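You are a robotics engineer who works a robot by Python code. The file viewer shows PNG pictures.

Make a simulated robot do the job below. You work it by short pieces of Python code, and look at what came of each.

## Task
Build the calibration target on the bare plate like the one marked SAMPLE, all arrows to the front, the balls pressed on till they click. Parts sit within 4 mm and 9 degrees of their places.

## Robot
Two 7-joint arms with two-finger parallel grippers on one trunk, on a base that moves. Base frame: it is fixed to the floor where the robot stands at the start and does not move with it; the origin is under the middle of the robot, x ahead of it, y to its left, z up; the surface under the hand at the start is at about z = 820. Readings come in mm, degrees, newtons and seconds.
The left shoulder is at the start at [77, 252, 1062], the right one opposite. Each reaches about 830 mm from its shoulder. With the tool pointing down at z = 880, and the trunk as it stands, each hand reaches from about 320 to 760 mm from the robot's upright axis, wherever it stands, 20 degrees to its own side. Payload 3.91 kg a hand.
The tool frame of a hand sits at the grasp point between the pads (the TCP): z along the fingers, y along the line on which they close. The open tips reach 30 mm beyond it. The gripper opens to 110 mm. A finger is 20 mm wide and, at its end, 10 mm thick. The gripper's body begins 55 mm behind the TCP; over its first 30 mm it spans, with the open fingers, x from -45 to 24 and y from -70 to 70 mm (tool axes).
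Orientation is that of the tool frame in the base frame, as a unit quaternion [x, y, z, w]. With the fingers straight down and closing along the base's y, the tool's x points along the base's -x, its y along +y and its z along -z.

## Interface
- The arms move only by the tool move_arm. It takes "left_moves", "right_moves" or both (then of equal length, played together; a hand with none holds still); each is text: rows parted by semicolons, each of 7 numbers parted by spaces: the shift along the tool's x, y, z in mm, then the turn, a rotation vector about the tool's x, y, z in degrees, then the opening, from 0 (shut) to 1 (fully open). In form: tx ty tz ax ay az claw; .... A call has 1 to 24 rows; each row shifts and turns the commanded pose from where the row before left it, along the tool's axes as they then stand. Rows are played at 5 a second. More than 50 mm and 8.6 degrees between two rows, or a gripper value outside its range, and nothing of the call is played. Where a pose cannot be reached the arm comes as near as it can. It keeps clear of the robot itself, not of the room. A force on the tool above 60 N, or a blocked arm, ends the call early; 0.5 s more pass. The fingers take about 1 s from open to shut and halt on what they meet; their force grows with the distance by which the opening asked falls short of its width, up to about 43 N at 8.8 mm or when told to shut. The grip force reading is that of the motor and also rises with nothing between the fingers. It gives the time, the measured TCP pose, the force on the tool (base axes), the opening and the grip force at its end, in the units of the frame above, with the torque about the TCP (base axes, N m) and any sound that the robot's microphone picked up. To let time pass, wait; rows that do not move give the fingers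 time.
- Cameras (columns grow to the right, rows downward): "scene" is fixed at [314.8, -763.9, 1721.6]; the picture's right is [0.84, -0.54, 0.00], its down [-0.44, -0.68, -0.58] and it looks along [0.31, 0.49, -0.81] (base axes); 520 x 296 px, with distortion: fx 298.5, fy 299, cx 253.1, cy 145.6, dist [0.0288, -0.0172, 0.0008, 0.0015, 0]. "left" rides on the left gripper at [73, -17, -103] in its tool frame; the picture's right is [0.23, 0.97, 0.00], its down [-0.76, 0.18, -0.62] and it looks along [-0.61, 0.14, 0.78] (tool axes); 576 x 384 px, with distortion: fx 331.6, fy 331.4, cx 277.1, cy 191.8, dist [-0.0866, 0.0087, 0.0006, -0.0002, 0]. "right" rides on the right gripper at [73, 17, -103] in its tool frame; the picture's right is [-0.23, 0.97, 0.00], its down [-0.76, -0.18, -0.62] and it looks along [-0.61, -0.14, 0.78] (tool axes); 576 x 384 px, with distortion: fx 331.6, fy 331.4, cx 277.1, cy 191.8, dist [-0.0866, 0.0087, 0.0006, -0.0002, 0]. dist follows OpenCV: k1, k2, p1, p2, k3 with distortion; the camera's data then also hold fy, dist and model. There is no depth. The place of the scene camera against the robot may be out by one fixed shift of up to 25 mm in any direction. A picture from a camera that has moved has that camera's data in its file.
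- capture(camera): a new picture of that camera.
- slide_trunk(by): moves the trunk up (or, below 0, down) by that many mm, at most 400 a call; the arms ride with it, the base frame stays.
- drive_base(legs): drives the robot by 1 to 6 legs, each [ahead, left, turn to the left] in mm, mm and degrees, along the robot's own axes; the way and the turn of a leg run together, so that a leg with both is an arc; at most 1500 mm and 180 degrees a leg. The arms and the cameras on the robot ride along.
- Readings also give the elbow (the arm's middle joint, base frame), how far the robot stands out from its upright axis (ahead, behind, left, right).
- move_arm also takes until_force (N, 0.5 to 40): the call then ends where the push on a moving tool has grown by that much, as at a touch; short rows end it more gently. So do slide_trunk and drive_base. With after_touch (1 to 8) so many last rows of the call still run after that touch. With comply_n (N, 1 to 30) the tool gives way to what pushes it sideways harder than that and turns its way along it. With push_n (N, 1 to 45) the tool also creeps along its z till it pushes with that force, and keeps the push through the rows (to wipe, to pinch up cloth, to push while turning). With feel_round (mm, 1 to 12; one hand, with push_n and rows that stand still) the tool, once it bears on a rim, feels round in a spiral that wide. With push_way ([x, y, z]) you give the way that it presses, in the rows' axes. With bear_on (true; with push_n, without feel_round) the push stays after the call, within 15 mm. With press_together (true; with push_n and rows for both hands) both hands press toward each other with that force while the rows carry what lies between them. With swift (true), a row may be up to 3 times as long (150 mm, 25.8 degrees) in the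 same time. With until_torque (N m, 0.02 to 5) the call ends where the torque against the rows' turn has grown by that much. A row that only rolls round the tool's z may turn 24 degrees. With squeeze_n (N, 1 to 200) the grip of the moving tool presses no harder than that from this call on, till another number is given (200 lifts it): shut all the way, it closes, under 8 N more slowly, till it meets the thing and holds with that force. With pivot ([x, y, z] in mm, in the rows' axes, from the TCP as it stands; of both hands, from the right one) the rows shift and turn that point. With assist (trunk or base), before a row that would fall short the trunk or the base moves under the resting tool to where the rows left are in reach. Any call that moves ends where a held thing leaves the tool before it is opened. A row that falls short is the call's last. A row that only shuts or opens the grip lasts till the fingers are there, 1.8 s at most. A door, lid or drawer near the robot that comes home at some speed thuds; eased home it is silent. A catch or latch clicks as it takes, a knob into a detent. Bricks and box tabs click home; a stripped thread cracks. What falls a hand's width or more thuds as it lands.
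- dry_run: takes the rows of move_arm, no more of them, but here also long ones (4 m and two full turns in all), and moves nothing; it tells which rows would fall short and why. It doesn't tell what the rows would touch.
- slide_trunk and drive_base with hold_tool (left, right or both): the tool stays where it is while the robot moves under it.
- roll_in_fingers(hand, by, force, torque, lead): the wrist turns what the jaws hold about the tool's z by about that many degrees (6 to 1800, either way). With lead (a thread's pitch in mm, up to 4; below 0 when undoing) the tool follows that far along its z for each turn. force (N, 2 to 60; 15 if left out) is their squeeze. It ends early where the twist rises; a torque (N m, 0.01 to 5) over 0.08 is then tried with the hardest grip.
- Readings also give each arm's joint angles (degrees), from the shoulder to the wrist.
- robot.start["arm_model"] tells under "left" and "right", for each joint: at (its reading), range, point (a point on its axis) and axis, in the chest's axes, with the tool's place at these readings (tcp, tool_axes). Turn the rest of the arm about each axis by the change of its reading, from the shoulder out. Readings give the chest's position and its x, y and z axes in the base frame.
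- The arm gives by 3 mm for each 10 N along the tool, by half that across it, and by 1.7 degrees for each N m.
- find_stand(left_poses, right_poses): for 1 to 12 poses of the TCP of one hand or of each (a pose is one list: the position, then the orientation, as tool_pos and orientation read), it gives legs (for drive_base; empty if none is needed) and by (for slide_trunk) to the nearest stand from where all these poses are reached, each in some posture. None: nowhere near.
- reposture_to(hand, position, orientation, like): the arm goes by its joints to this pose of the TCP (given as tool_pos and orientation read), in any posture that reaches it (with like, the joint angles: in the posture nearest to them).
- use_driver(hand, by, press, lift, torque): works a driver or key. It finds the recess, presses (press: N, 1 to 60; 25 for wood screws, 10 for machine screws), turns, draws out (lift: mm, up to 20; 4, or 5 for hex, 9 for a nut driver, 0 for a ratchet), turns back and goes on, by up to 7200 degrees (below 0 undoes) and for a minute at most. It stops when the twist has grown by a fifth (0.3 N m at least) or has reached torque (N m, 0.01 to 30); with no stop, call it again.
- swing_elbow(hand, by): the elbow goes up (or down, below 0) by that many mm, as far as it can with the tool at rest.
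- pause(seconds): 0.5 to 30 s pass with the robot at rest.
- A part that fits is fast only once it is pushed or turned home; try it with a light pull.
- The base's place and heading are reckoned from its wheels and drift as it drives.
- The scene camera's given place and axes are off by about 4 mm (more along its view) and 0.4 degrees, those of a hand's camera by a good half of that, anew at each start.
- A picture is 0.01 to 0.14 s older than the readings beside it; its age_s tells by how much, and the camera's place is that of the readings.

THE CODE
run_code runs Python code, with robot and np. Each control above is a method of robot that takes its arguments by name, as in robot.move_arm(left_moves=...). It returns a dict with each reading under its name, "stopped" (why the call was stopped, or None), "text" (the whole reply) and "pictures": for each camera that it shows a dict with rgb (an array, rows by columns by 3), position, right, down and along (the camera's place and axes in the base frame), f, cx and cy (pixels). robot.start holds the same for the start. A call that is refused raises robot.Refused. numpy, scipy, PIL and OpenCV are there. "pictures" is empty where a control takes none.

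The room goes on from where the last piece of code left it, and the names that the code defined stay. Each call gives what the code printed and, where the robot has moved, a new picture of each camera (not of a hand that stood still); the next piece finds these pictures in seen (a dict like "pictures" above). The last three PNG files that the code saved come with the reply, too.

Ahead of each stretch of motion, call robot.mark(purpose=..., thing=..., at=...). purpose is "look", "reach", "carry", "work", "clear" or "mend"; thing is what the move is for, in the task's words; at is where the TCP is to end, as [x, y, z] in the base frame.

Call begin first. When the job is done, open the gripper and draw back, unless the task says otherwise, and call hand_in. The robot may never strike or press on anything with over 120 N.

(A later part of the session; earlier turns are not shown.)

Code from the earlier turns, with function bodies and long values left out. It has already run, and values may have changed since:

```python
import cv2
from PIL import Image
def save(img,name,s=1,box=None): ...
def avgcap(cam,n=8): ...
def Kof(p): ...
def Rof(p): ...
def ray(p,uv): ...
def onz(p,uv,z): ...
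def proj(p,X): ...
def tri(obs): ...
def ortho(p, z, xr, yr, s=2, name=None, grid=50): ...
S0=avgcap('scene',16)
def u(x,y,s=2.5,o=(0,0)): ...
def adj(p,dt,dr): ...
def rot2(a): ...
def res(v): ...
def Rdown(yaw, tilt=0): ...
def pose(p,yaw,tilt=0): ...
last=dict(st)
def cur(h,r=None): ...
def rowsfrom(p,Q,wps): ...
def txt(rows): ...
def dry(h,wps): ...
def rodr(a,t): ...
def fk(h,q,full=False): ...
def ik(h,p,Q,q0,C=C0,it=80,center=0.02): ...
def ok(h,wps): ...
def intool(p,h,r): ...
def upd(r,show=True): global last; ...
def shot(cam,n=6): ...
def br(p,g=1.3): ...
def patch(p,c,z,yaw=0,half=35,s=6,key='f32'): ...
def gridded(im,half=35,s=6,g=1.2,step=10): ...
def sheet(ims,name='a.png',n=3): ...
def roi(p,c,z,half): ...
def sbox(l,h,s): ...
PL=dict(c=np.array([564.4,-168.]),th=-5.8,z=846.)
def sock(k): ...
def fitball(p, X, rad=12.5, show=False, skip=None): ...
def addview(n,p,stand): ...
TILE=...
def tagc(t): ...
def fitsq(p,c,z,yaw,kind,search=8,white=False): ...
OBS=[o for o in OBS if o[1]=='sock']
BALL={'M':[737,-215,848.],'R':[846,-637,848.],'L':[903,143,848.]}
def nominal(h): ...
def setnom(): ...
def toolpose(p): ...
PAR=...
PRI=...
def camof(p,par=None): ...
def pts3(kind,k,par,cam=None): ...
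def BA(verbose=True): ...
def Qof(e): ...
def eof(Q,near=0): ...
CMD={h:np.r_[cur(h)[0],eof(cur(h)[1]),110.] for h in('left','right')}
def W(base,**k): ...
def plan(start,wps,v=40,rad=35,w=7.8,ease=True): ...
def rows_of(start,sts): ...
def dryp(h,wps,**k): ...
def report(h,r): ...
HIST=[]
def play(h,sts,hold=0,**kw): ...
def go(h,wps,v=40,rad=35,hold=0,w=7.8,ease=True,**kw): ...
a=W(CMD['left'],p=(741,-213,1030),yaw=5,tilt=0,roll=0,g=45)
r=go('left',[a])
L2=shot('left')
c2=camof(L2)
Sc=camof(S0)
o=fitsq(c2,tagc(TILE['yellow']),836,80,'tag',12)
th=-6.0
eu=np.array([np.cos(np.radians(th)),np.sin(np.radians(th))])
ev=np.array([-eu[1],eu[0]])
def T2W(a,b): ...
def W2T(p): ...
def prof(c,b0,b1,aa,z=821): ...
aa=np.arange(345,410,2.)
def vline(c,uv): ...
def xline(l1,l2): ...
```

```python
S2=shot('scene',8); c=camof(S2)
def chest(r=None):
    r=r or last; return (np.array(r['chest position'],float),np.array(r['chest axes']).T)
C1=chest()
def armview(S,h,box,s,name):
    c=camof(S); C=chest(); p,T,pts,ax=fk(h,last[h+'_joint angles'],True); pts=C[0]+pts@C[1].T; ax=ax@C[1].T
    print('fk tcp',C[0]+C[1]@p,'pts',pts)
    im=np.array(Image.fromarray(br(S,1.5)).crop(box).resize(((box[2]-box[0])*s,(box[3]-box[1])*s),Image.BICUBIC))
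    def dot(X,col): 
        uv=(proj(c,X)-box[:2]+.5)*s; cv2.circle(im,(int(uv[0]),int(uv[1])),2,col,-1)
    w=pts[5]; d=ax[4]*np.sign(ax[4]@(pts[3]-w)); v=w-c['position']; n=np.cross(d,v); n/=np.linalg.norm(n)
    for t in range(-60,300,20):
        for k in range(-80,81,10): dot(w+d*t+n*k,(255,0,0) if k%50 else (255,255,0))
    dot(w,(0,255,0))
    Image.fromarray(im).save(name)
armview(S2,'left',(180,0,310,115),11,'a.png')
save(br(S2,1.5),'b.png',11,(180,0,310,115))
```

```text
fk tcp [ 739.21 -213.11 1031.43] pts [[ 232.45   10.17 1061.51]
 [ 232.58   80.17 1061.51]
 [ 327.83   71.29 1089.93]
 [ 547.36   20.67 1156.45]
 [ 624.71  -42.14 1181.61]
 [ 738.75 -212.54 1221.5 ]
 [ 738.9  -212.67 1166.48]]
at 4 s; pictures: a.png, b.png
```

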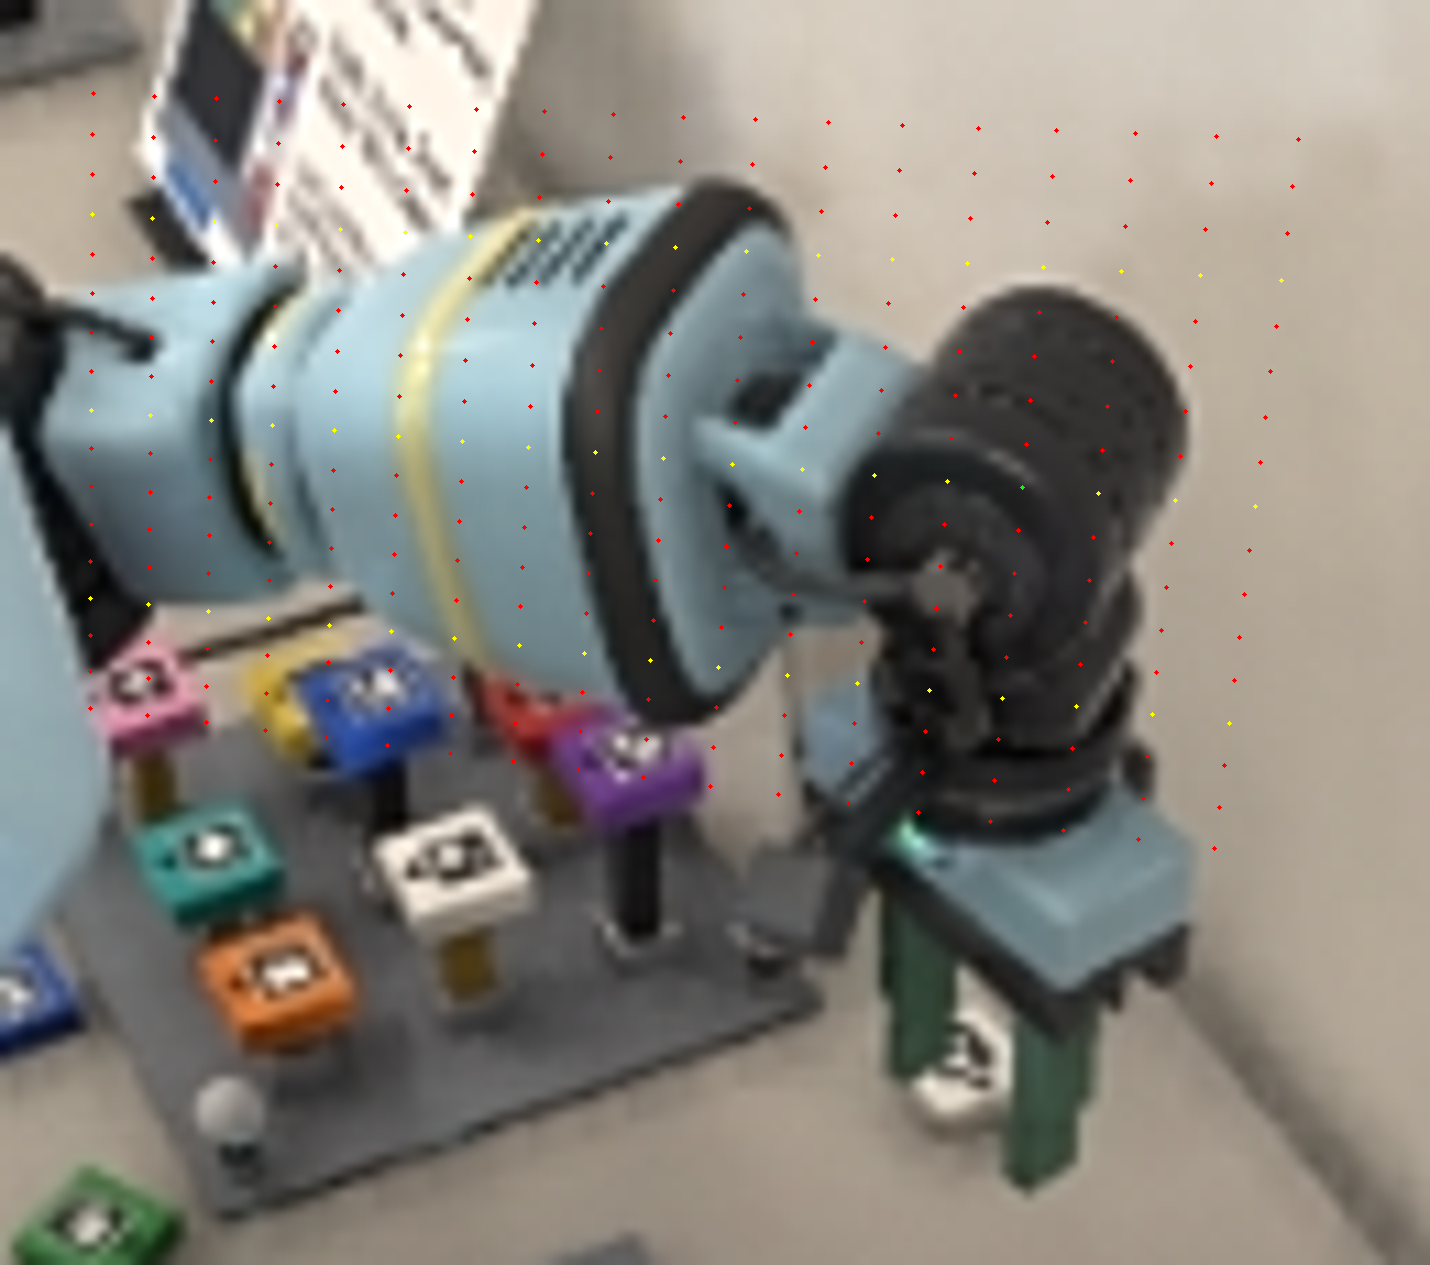

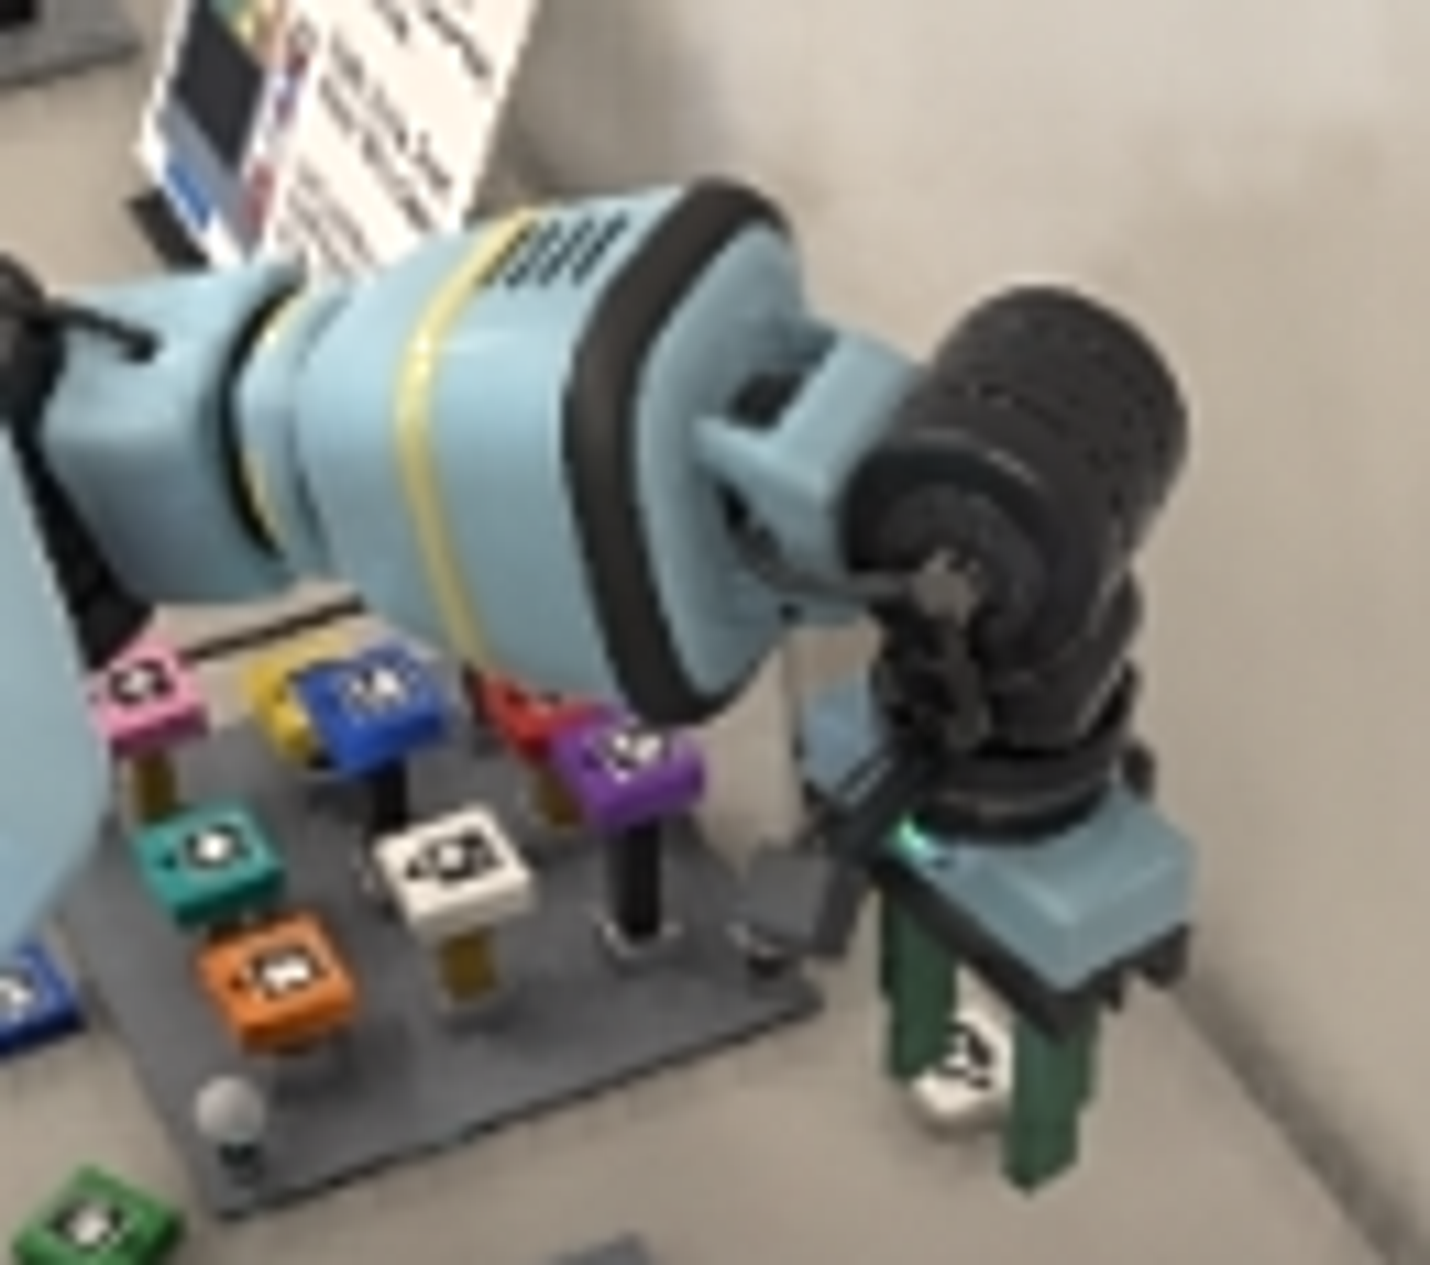

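```python
TILE['yellow']=[890.3,66.8,74.4]
o=fitsq(camof(L2),tagc(TILE['yellow']),836,74.4,'tag',3); OBS.append(('L2','tag','yellow',o['cor'],.4))
BA()
a=W(CMD['left'],p=(*PAR['bM'],905),g=44)
r=go('left',[a])
L3=shot('left'); addview('L3',L3,1)
o=fitball(camof(L3),np.r_[PAR['bM'],PAR['g'][2]]); print(o,proj(camof(L3),np.r_[PAR['bM'],PAR['g'][2]]))
save(br(L3,1.2),'a.png',4.5,(120,0,440,260))
```

```text
mleft [ 0.26  1.76  0.95 -0.3   0.12  0.06] +- [1.55 1.56 1.48 0.1  0.11 0.14]
mright [-0.2  -1.75 -1.26  0.04  0.03 -0.08] +- [1.58 1.59 1.5  0.12 0.18 0.15]
scene [ 4.13 -4.01 -1.13 -0.18  0.14 -0.35] +- [3.87 3.87 4.18 0.23 0.2  0.16]
st0 [ 2.42 -3.31  0.03] +- [0.92 0.94 0.09]
plate [ 564.23 -170.26   -6.1   845.17   71.9 ] +- [1.62 1.61 0.15 1.83 0.22]
g [836.08  23.67 841.7 ] +- [1.86 0.12 2.04]
bM [ 741.05 -213.22] +- [1.74 1.63]
bR [ 848.16 -635.6 ] +- [2.63 2.24]
{'L0': 0.2, 'R0': 0.3, 'L1': 0.4, 'R1': 0.6, 'S0': 0.3, 'L2': 0.0}
 t=5.7 left [ 742.6 -213.7  904. ] [ 4.93  0.11 -0.  ] cmd [ 741.05 -213.22  905.      5.      0.      0.     44.  ] F [-0.2, 0.4, 0.0] M [-0.01, 0.04, 0.0] gap 44.5 0.0 stop: None
    left joints allow a turn about the tool's z of [50.0, -290.0]
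{'uv': array([275.82, 103.42]), 'r': np.float64(11.024189120360303), 'q': np.float64(0.10563878426376276)} [274.11 107.19]
at 6 s; pictures: scene, left, a.png
```

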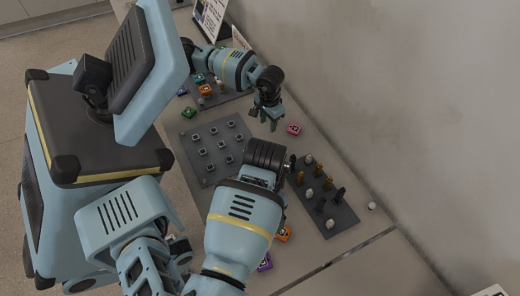

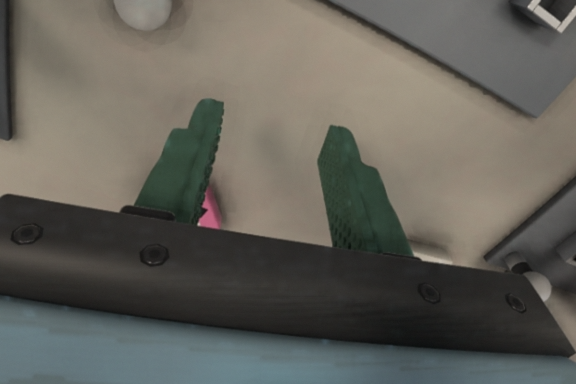

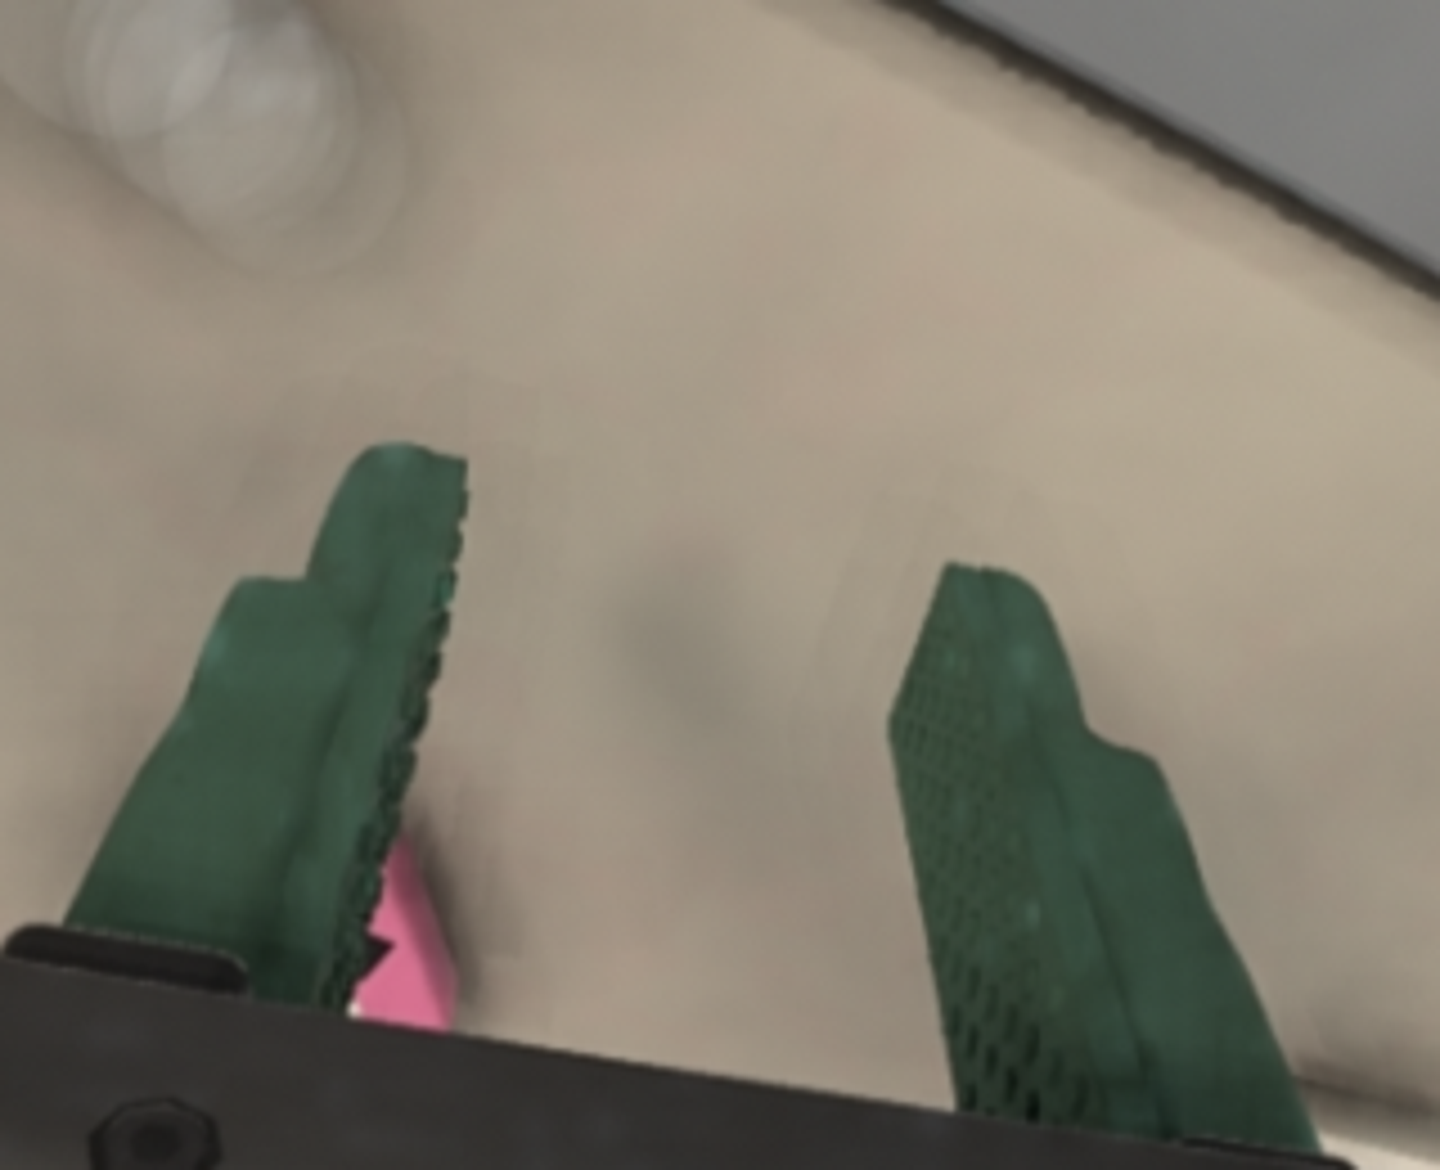

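```python
p0=r['pictures']
ims=[]
for S in (S2['rgb'],p0['scene']['rgb'],seen['scene']['rgb'],robot.capture(camera='scene')['pictures']['scene']['rgb'],robot.capture(camera='scene')['pictures']['scene']['rgb'],robot.capture(camera='scene')['pictures']['scene']['rgb']):
    ims.append(np.array(Image.fromarray(np.clip(S*1.4,0,255).astype(np.uint8)).crop((235,100,295,160)).resize((480,480),Image.BICUBIC)))
sheet(ims,'a.png')
ims=[L2['rgb'],p0['left']['rgb'],seen['left']['rgb'],robot.capture(camera='left')['pictures']['left']['rgb']]
sheet(ims,'b.png',2)
print(r['text'])
```

```text
Traceback (most recent call last):
  File "code27", line 4, in <module>
    for S in (S2['rgb'],p0['scene']['rgb'],seen['scene']['rgb'],robot.capture(camera='scene')['pictures']['scene']['rgb'],robot.capture(camera='scene')['pictures']['scene']['rgb'],robot.capture(camera='scene')['pictures']['scene']['rgb']):
                        ~~^^^^^^^^^
KeyError: 'scene'
at 6 s; pictures: none, as the robot has not moved
```

```python
print(p0.keys()); print(r['text'])
ims=[]
for S in (S2['rgb'],seen['scene']['rgb'],robot.capture(camera='scene')['pictures']['scene']['rgb']):
    ims.append(np.array(Image.fromarray(np.clip(S*1.4,0,255).astype(np.uint8)).crop((225,90,305,170)).resize((480,480),Image.BICUBIC)))
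sheet(ims,'a.png')
ims=[L2['rgb'],seen['left']['rgb'],robot.capture(camera='left')['pictures']['left']['rgb']]+[v['rgb'] for v in p0.values()]
sheet(ims,'b.png',2)
```

```text
dict_keys([])
clock: 5.7
left_tool_pos: [742.6, -213.7, 904.0]
left_orientation: [-0.043, 0.999, 0.0, 0.001]
left_contact_force: [-0.2, 0.4, 0.0]
left_moment: [-0.01, 0.04, 0.0]
left_finger_gap: 44.5
left_finger_force: 0.0
left_joint angles: [127.6, -1.8, -93.1, 58.7, -83.9, 89.9, -114.5]
left_elbow: [564.6, 37.8, 1090.2]
right_tool_pos: [498.0, -534.2, 1079.7]
right_orientation: [0.0, 1.0, 0.0, 0.0]
right_contact_force: [0.5, 0.2, -0.3]
right_moment: [0.02, -0.02, 0.0]
right_finger_gap: 109.9
right_finger_force: 0.1
right_joint angles: [37.0, 118.9, 21.2, 123.9, 128.2, -93.2, 39.4]
right_elbow: [247.6, -711.2, 1233.0]
left joints allow a turn about the tool's z of: [50.0, -290.0]
trunk travel left (down, up): [-325.0, 189.0]
robot x, y, heading: [156.3, -170.3, 0.0]
stands out: [636.0, 312.0, 309.0, 619.0]
chest position: [215.3, -171.8, 1072.2]
chest axes: [[0.8452, -0.0016, -0.5345], [0.0019, 1.0, 0.0], [0.5345, -0.001, 0.8452]]
at 6 s; pictures: a.png, b.png
```

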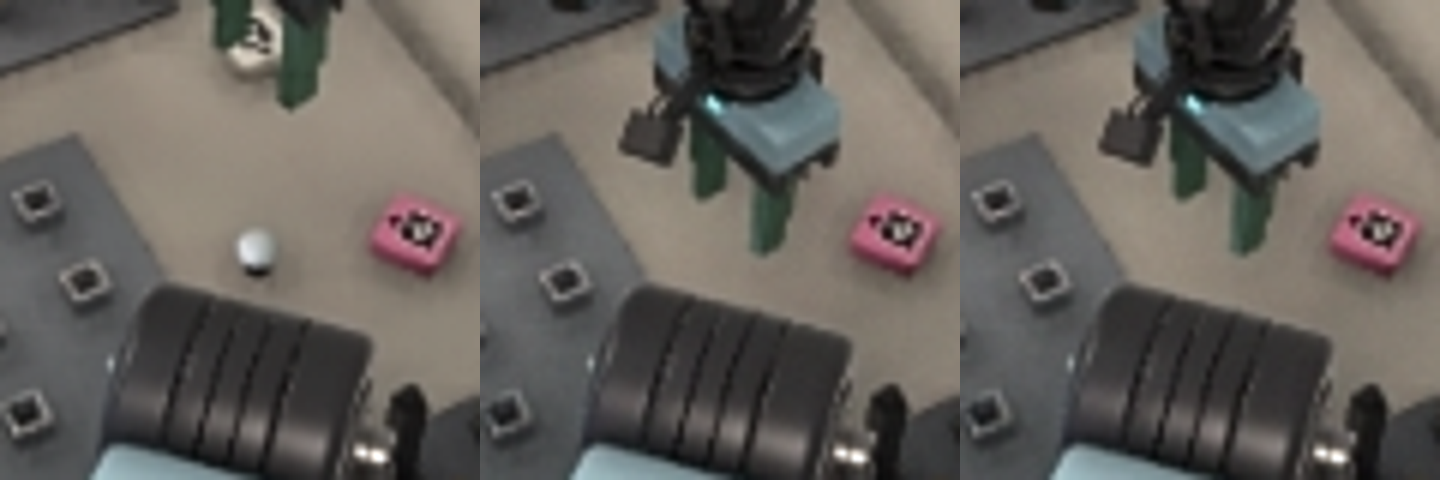

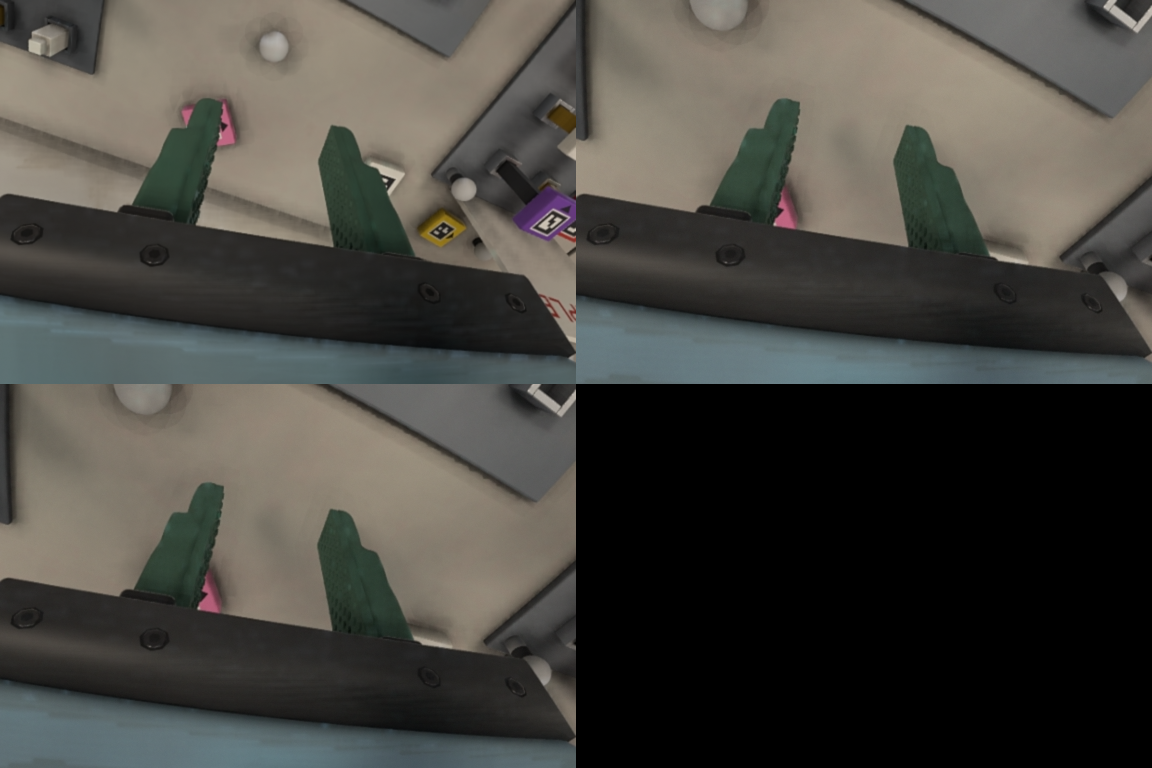

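```python
S3=shot('scene',6); c=camof(S3)
t=CMD['left'][:3]; Q=Qof(CMD['left'][3:6])
im=np.array(Image.fromarray(br(S3,1.5)).crop((235,90,305,160)).resize((1120,1120),Image.BICUBIC))
for x in(-10,10):
    for y in(-32,-22,22,32):
        for z in (30,):
            uv=(proj(c,t+Q.apply([x,y,z]))-(235,90)+.5)*16; cv2.circle(im,(int(uv[0]),int(uv[1])),3,(255,0,0),-1)
uv=(proj(c,np.r_[PAR['bM'],842])-(235,90)+.5)*16; cv2.circle(im,(int(uv[0]),int(uv[1])),50,(255,255,0),1)
Image.fromarray(im).save('a.png')
ims=[]
for i in range(4):
    q=robot.capture(camera='left'); ims.append(np.array(Image.fromarray(q['pictures']['left']['rgb']).crop((90,0,200,60)).resize((660,360),Image.BICUBIC))); print(q['text'],q['pictures']['left']['age_s'])
sheet(ims,'b.png',2)
c3=camof(L3); print(onz(c3,(142,0),833))
print(np.array(plan(HIST[0][1],[a])))
```

```text
taken 0.048
taken 0.048
taken 0.048
taken 0.048
[ 711.36 -287.97  833.  ]
[[ 741.   -213.02 1016.33    5.      0.      0.     44.89]
 [ 741.02 -213.08  987.03    5.      0.      0.     44.66]
 [ 741.03 -213.15  947.97    5.      0.      0.     44.34]
 [ 741.04 -213.2   918.67    5.      0.      0.     44.11]
 [ 741.05 -213.22  905.      5.      0.      0.     44.  ]]
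at 6 s; pictures: a.png, b.png
```

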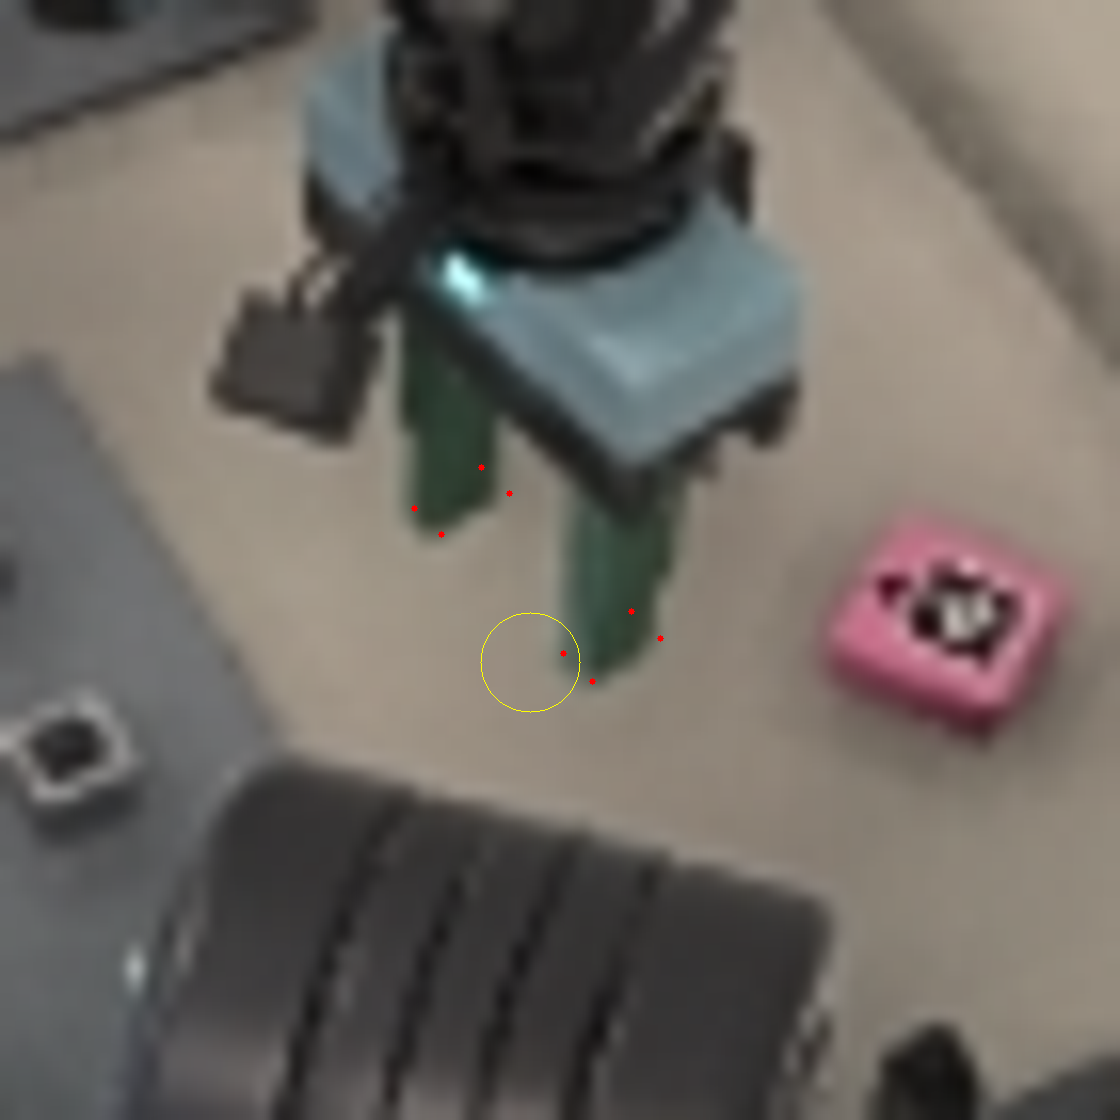

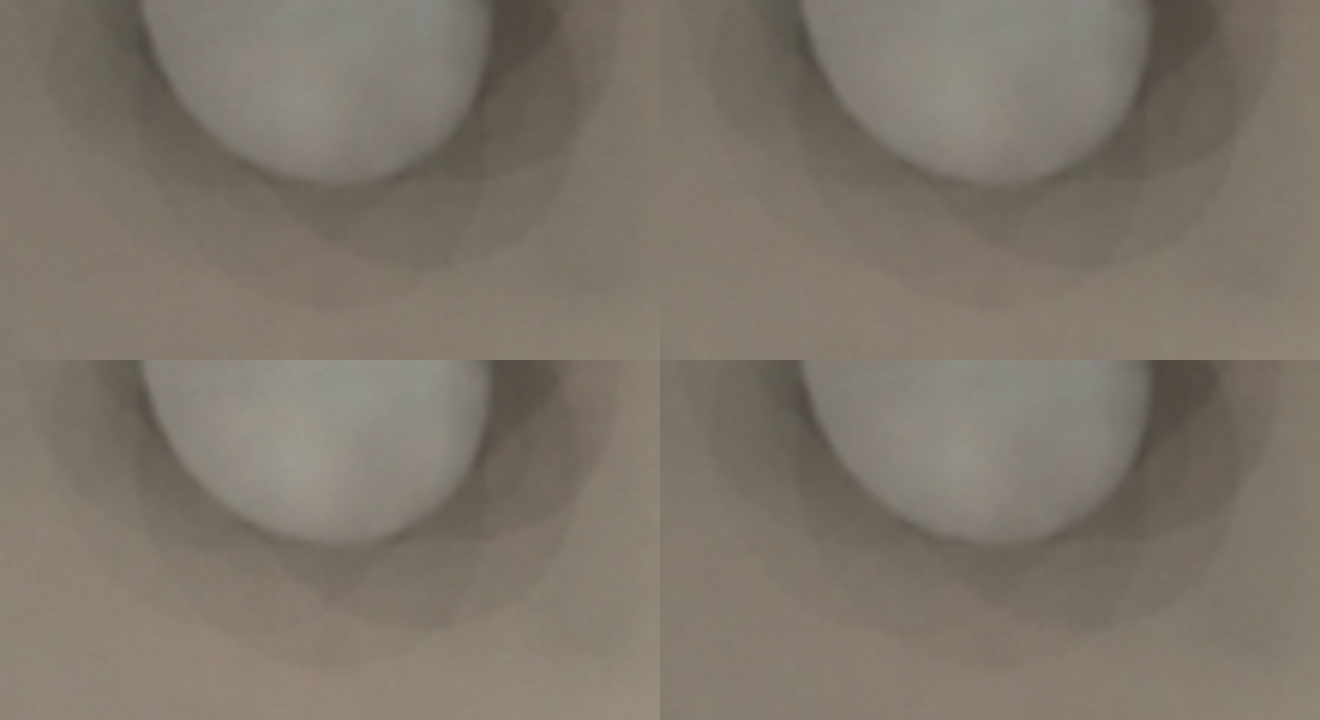

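```python
L3=shot('left',8); addview('L3',L3,1); c3=camof(L3)
img=cv2.GaussianBlur(L3['f32'],(0,0),.6); g=img[:,:,2]-.6*img[:,:,0]
pts=[]
for a_ in np.radians(np.arange(8,173,4)):
    t=np.arange(22,38,.1); uv=(np.array([142.5,0])+np.outer(t,[np.cos(a_),np.sin(a_)])).astype(np.float32)
    v=cv2.remap(g,uv[:,0][None],uv[:,1][None],cv2.INTER_CUBIC)[0]; d=v[:-10]-v[10:]; pts.append(uv[d.argmax()+5])
D=ray(c3,np.array(pts)); n=np.linalg.lstsq(D,np.ones(len(D)),rcond=None)[0]; ang=np.arccos(1/np.linalg.norm(n)); n/=np.linalg.norm(n)
print(np.degrees(ang),[c3['position']+n*rr/np.sin(ang) for rr in(11.9,12,12.5)],np.std(np.degrees(np.arccos(D@n))))
# do other things still stand where they were?
save(br(S3,1.4),'a.png',4,(130,0,410,296))
```

```text
4.021358885696336 [array([ 708.18, -283.28,  847.31]), array([ 708.49, -283.68,  845.97]), array([ 710.07, -285.69,  839.32])] 0.022035804058863954
at 6 s; pictures: a.png
```

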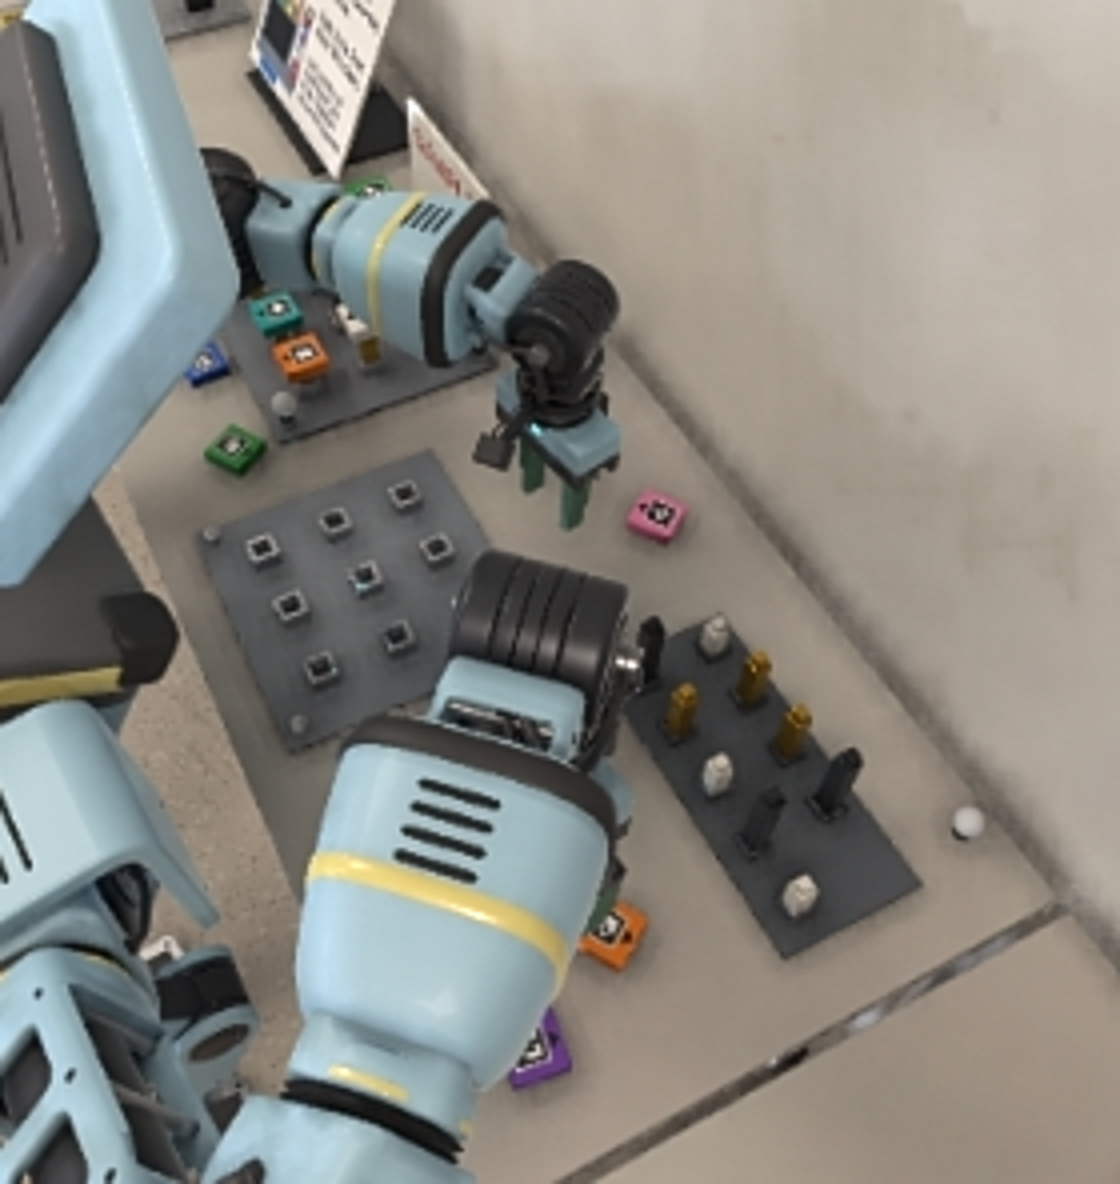

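```python
R2=shot('right',6); addview('R2',R2,1)
print(proj(camof(R2),[709.5,-285,842]))
save(br(R2,1.5),'a.png',6,(400,60,576,220))
```

```text
[505.13 162.02]
at 6 s; pictures: a.png
```

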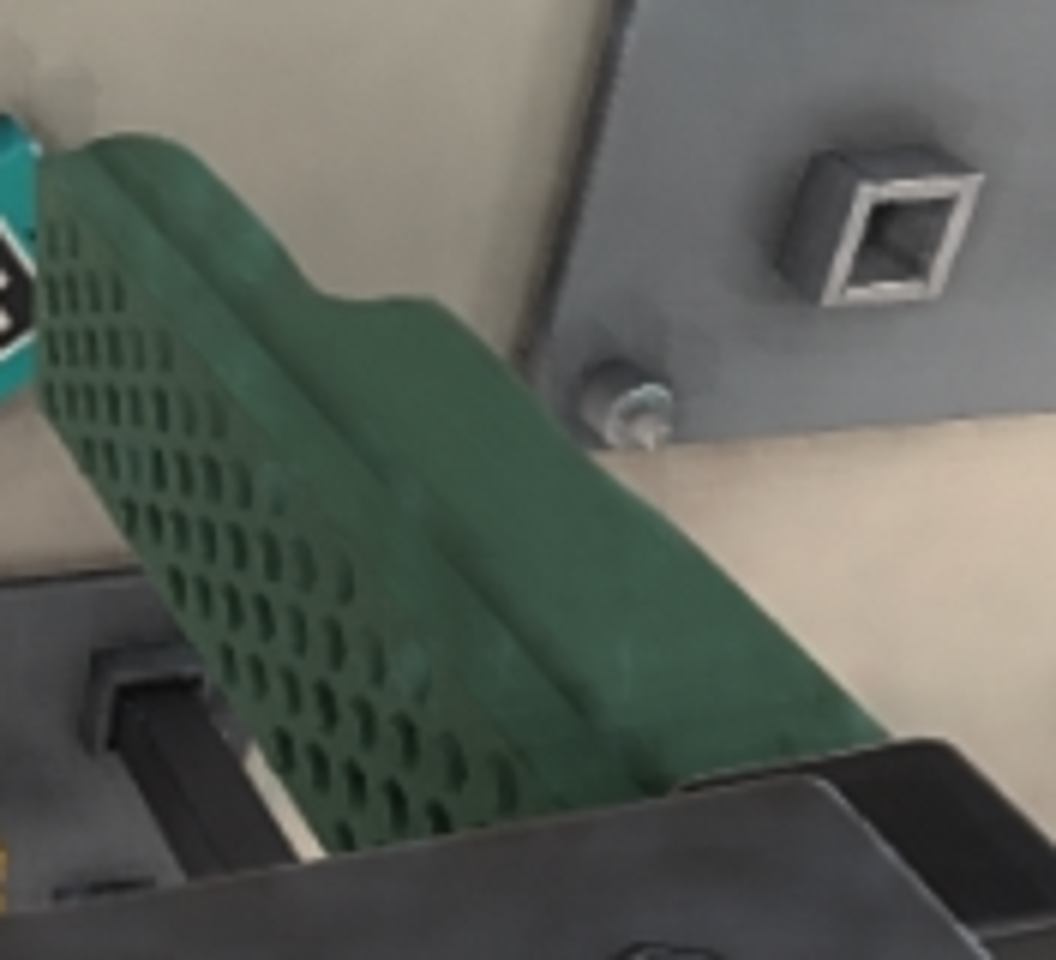

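```python
a=W(CMD['left'],p=(709.5,-285,905),yaw=-6)
print(dryp('left',[a,W(a,z=863)]))
robot.mark(purpose='reach',thing='ball',at=[709.5,-285,864])
if 'every' in dryp('left',[a,W(a,z=863)])[1]:
    r=go('left',[a],v=30)
    L4=shot('left'); addview('L4',L4,1)
    o=fitball(camof(L4),[709.5,-285,842]); print(o,proj(camof(L4),[709.5,-285,842]))
    save(br(L4,1.2),'a.png',4.5,(120,0,440,260))
```

```text
(5, 'every row is in reach')
 t=7.4 left [ 710.5 -285.4  905.2] [-5.73 -0.01  0.11] cmd [ 709.5 -285.   905.    -6.     0.     0.    44. ] F [-0.1, 0.7, 0.8] M [0.0, 0.02, 0.02] gap 44.5 0.1 stop: None
    left joints allow a turn about the tool's z of [50.0, -120.0]
{'uv': array([270.86, 103.25]), 'r': np.float64(12.40320566367841), 'q': np.float64(0.07058234422891552)} [275.18 106.53]
at 7 s; pictures: scene, left, a.png
```

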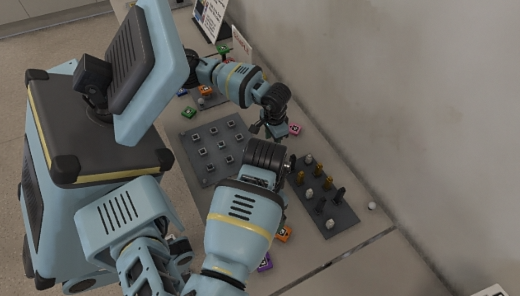

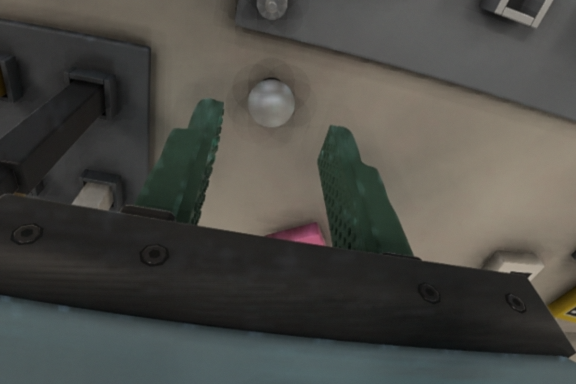

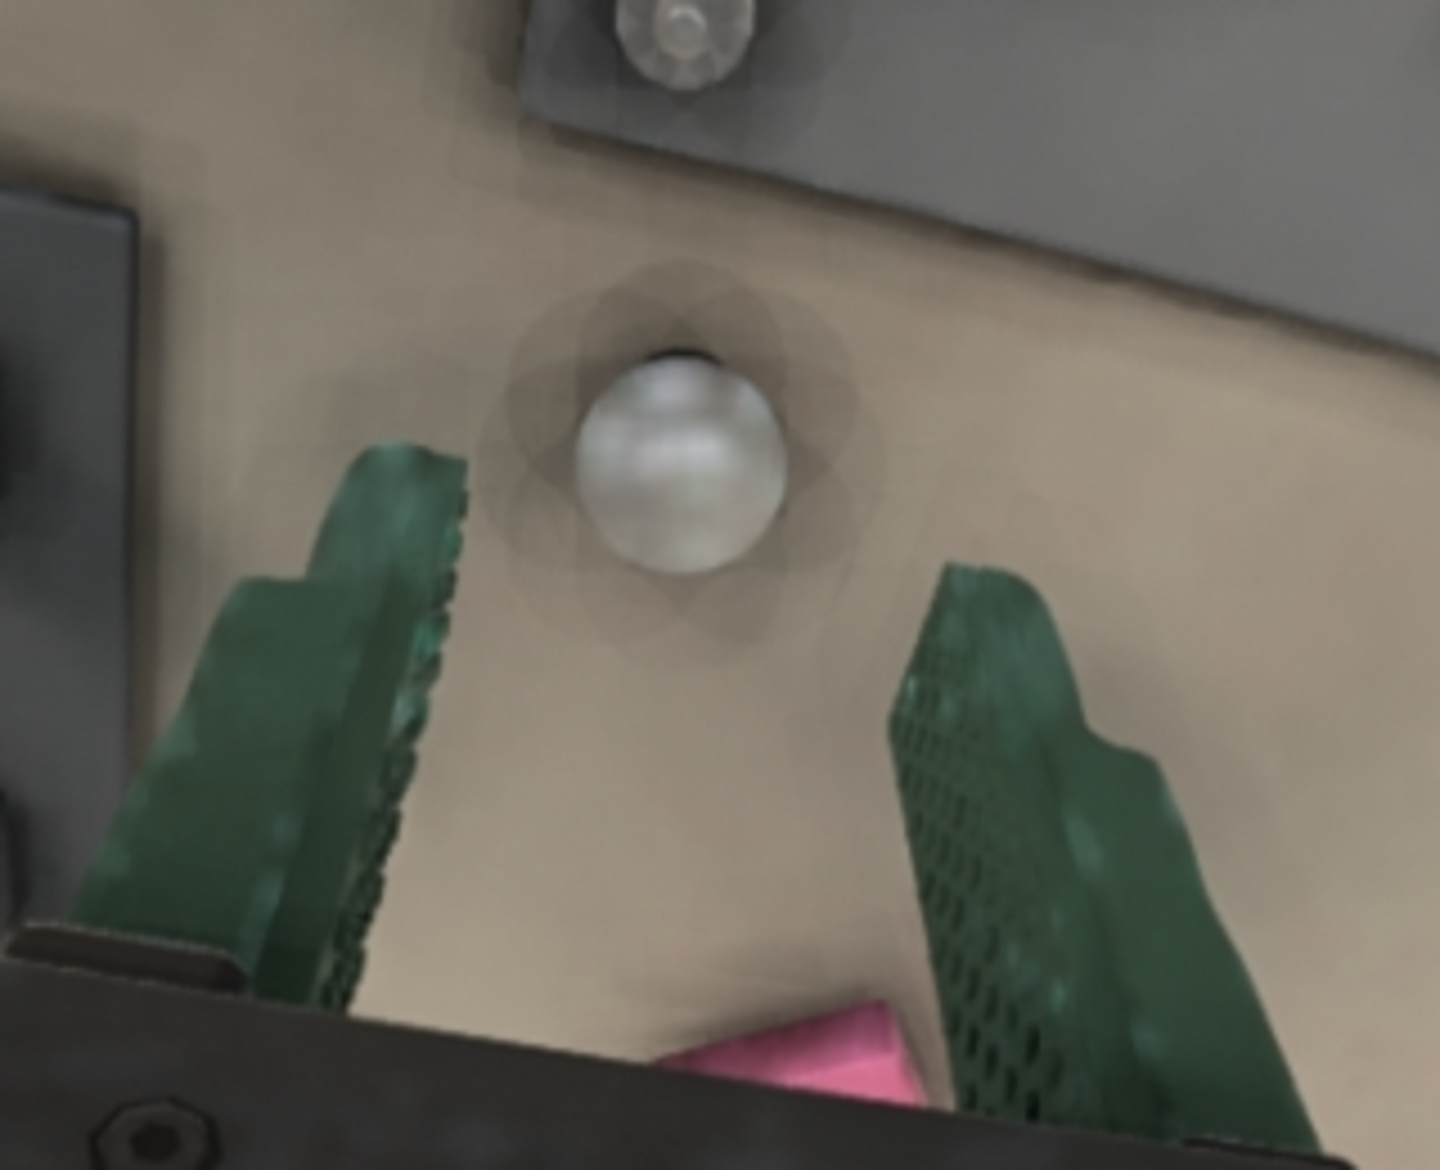

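```python
PAR['f']=np.array([10,0,30.]); PRI['f']=(np.array([10,0,30.]),[.7,1,.8])
def fc(sx,sy,gap): return lambda par:np.array([sx*par['f'][0],sy*(gap/2+par['f'][1]),par['f'][2]])
for v,gap,lst in(('L0',109.7,[(1,-1,u(360,216),.7),(1,1,u(995,353),.7),(-1,-1,u(361,315),2),(-1,1,u(955,437),1.5)]),
                 ('R0',109.9,[(1,-1,u(392,348),.7),(1,1,u(1016,215),.7),(-1,-1,u(436,432),1.5),(-1,1,u(1017,315),2)]),
                 ('L4',44.5,[(1,-1,u(468,459,4.5,(120,0)),.5),(1,1,u(947,562,4.5,(120,0)),.5),(-1,1,u(889,728,4.5,(120,0)),1.5)])):
    for sx,sy,uv,s in lst: OBS.append((v,'tool',fc(sx,sy,gap),np.array(uv),s))
BALL['M2']=[708,-286,842]
OBS.append(('L4','ball','M2',o['uv'],.3)); OBS.append(('L3','ball','M2',proj(c3,c3['position']+n*150),.5))
PAR['pin']=np.array([110.,841.]); PRI['pin']=(np.array([110.,841]),[3,6])
OBS.append(('L4','pin','BR',u(685,20,4.5,(120,0)),.7))
OBS.append(('R2','pin','BR',u(637,413,6,(400,60)),.7))
OBS.append(('L1','pin','BR',u(1497-1088,998-811,2.6),.7))
OBS.append(('L0','pin','FL',u(1152,260,5),.5)); OBS.append(('R0','pin','FR',u(217,277,5,(340,50)),.5))
o=fitsq(camof(R2),sock('BR'),846,-6,'sock',3); OBS.append(('R2','sock','BR',o['uv'],.2))
BA()
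c4=camof(L4); print(c4['T'][0],CMD['left'],'ball in tool',c4['T'][1].T@(np.r_[PAR['bM2'],PAR['g'][2]]-c4['T'][0]))
```

```text
mleft [-3.5   2.26  1.67 -0.31  0.19 -0.01] +- [0.51 0.31 0.94 0.09 0.1  0.1 ]
mright [-2.61 -1.69 -0.67  0.13  0.02 -0.04] +- [0.53 0.36 0.9  0.09 0.13 0.09]
scene [ 6.56 -5.86 -1.31 -0.14  0.13 -0.33] +- [3.6  3.46 3.81 0.23 0.2  0.13]
st0 [ 1.53 -2.71  0.01] +- [0.71 0.72 0.09]
plate [ 567.2  -169.67   -6.08  843.05   72.13] +- [0.61 0.49 0.11 1.25 0.13]
g [834.12  23.74 838.59] +- [1.27 0.11 1.44]
bM [ 745.05 -212.4 ] +- [0.79 0.5 ]
bR [ 852.48 -636.08] +- [2.   1.47]
f [ 9.79  1.27 29.67] +- [0.21 0.25 0.71]
pin [110.62 836.36] +- [0.32 1.57]
bM2 [ 713.47 -286.07] +- [0.72 0.41]
{'L0': 1.1, 'R0': 1.4, 'L1': 0.6, 'R1': 0.8, 'S0': 0.3, 'L2': 0.0, 'L4': 0.4, 'L3': 0.5, 'R2': 0.9}
[ 711.25 -285.33  905.68] [ 709.5 -285.   905.    -6.     0.     0.    44. ] ball in tool [-2.28 -0.66 67.09]
at 7 s; pictures: none, as the robot has not moved
```

```python
PAR['f']=np.array([10,0,30.,0]); PRI['f']=(np.array([10,0,29.,0]),[.7,1,3,3])
def fc(sx,sy,gap): return lambda par:np.array([sx*par['f'][0]+par['f'][3],sy*(gap/2+par['f'][1]),par['f'][2]])
OBS=[o for o in OBS if o[1]!='tool']
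for v,gap,lst in(('L0',109.7,[(1,-1,u(360,216),.7),(1,1,u(995,353),.7),(-1,-1,u(361,315),3),(-1,1,u(955,437),3)]),
                 ('R0',109.9,[(1,-1,u(392,348),.7),(1,1,u(1016,215),.7),(-1,-1,u(436,432),3),(-1,1,u(1017,315),3)]),
                 ('L4',44.5,[(1,-1,u(468,459,4.5,(120,0)),.5),(1,1,u(947,562,4.5,(120,0)),.5),(-1,1,u(889,728,4.5,(120,0)),3)])):
    for sx,sy,uv,s in lst: OBS.append((v,'tool',fc(sx,sy,gap),np.array(uv),s))
BA()
c4=camof(L4); bt=c4['T'][1].T@(np.r_[PAR['bM2'],PAR['g'][2]]-c4['T'][0]); print(c4['T'][0],CMD['left'],'ball in tool',bt)
```

```text
mleft [-0.33  2.39  1.   -0.31  0.21  0.  ] +- [1.25 0.31 1.26 0.09 0.1  0.1 ]
mright [ 0.56 -1.75 -1.49  0.13  0.05 -0.03] +- [1.25 0.37 1.27 0.09 0.13 0.09]
scene [ 3.54 -6.01 -0.45 -0.13  0.15 -0.33] +- [3.76 3.46 3.92 0.23 0.2  0.13]
st0 [ 1.55 -2.62  0.01] +- [0.71 0.73 0.09]
plate [ 564.01 -169.55   -6.09  843.62   72.15] +- [1.31 0.49 0.11 1.48 0.14]
g [834.69  23.74 839.29] +- [1.5  0.11 1.65]
bM [ 741.8 -212.4] +- [1.42 0.5 ]
bR [ 849.18 -636.16] +- [2.34 1.47]
f [ 9.7   0.96 27.97  3.76] +- [0.32 0.27 1.4  1.3 ]
pin [110.61 836.82] +- [0.33 1.74]
bM2 [ 710.21 -285.95] +- [1.38 0.41]
{'L0': 1.0, 'R0': 1.4, 'L1': 0.6, 'R1': 0.8, 'S0': 0.3, 'L2': 0.0, 'L4': 0.3, 'L3': 0.4, 'R2': 0.8}
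[ 711.19 -285.63  905.66] [ 709.5 -285.   905.    -6.     0.     0.    44. ] ball in tool [ 0.94 -0.56 66.37]
at 7 s; pictures: none, as the robot has not moved
```

```python
d=c4['T'][1]@np.array([bt[0],bt[1],0])
a=W(CMD['left'],p=CMD['left'][:2]+d[:2],z=861.5)
sts=plan(CMD['left'],[a],v=22)+[W(a,g=0)]
r=play('left',sts)
L5=shot('left'); addview('L5',L5,1)
save(br(L5,1.2),'a.png',4.5,(120,0,440,260))
```

```text
t=8.9 left [ 709.9 -285.8  861.1] [-6.19 -0.12  0.11] cmd [ 708.51 -285.46  861.5    -6.      0.      0.      0.  ] F [0.0, -0.5, 1.2] M [-0.02, -0.03, -0.03] gap 22.4 43.4 stop: None
    left joints allow a turn about the tool's z of [50.0, -280.0]
at 9 s; pictures: scene, left, a.png
```

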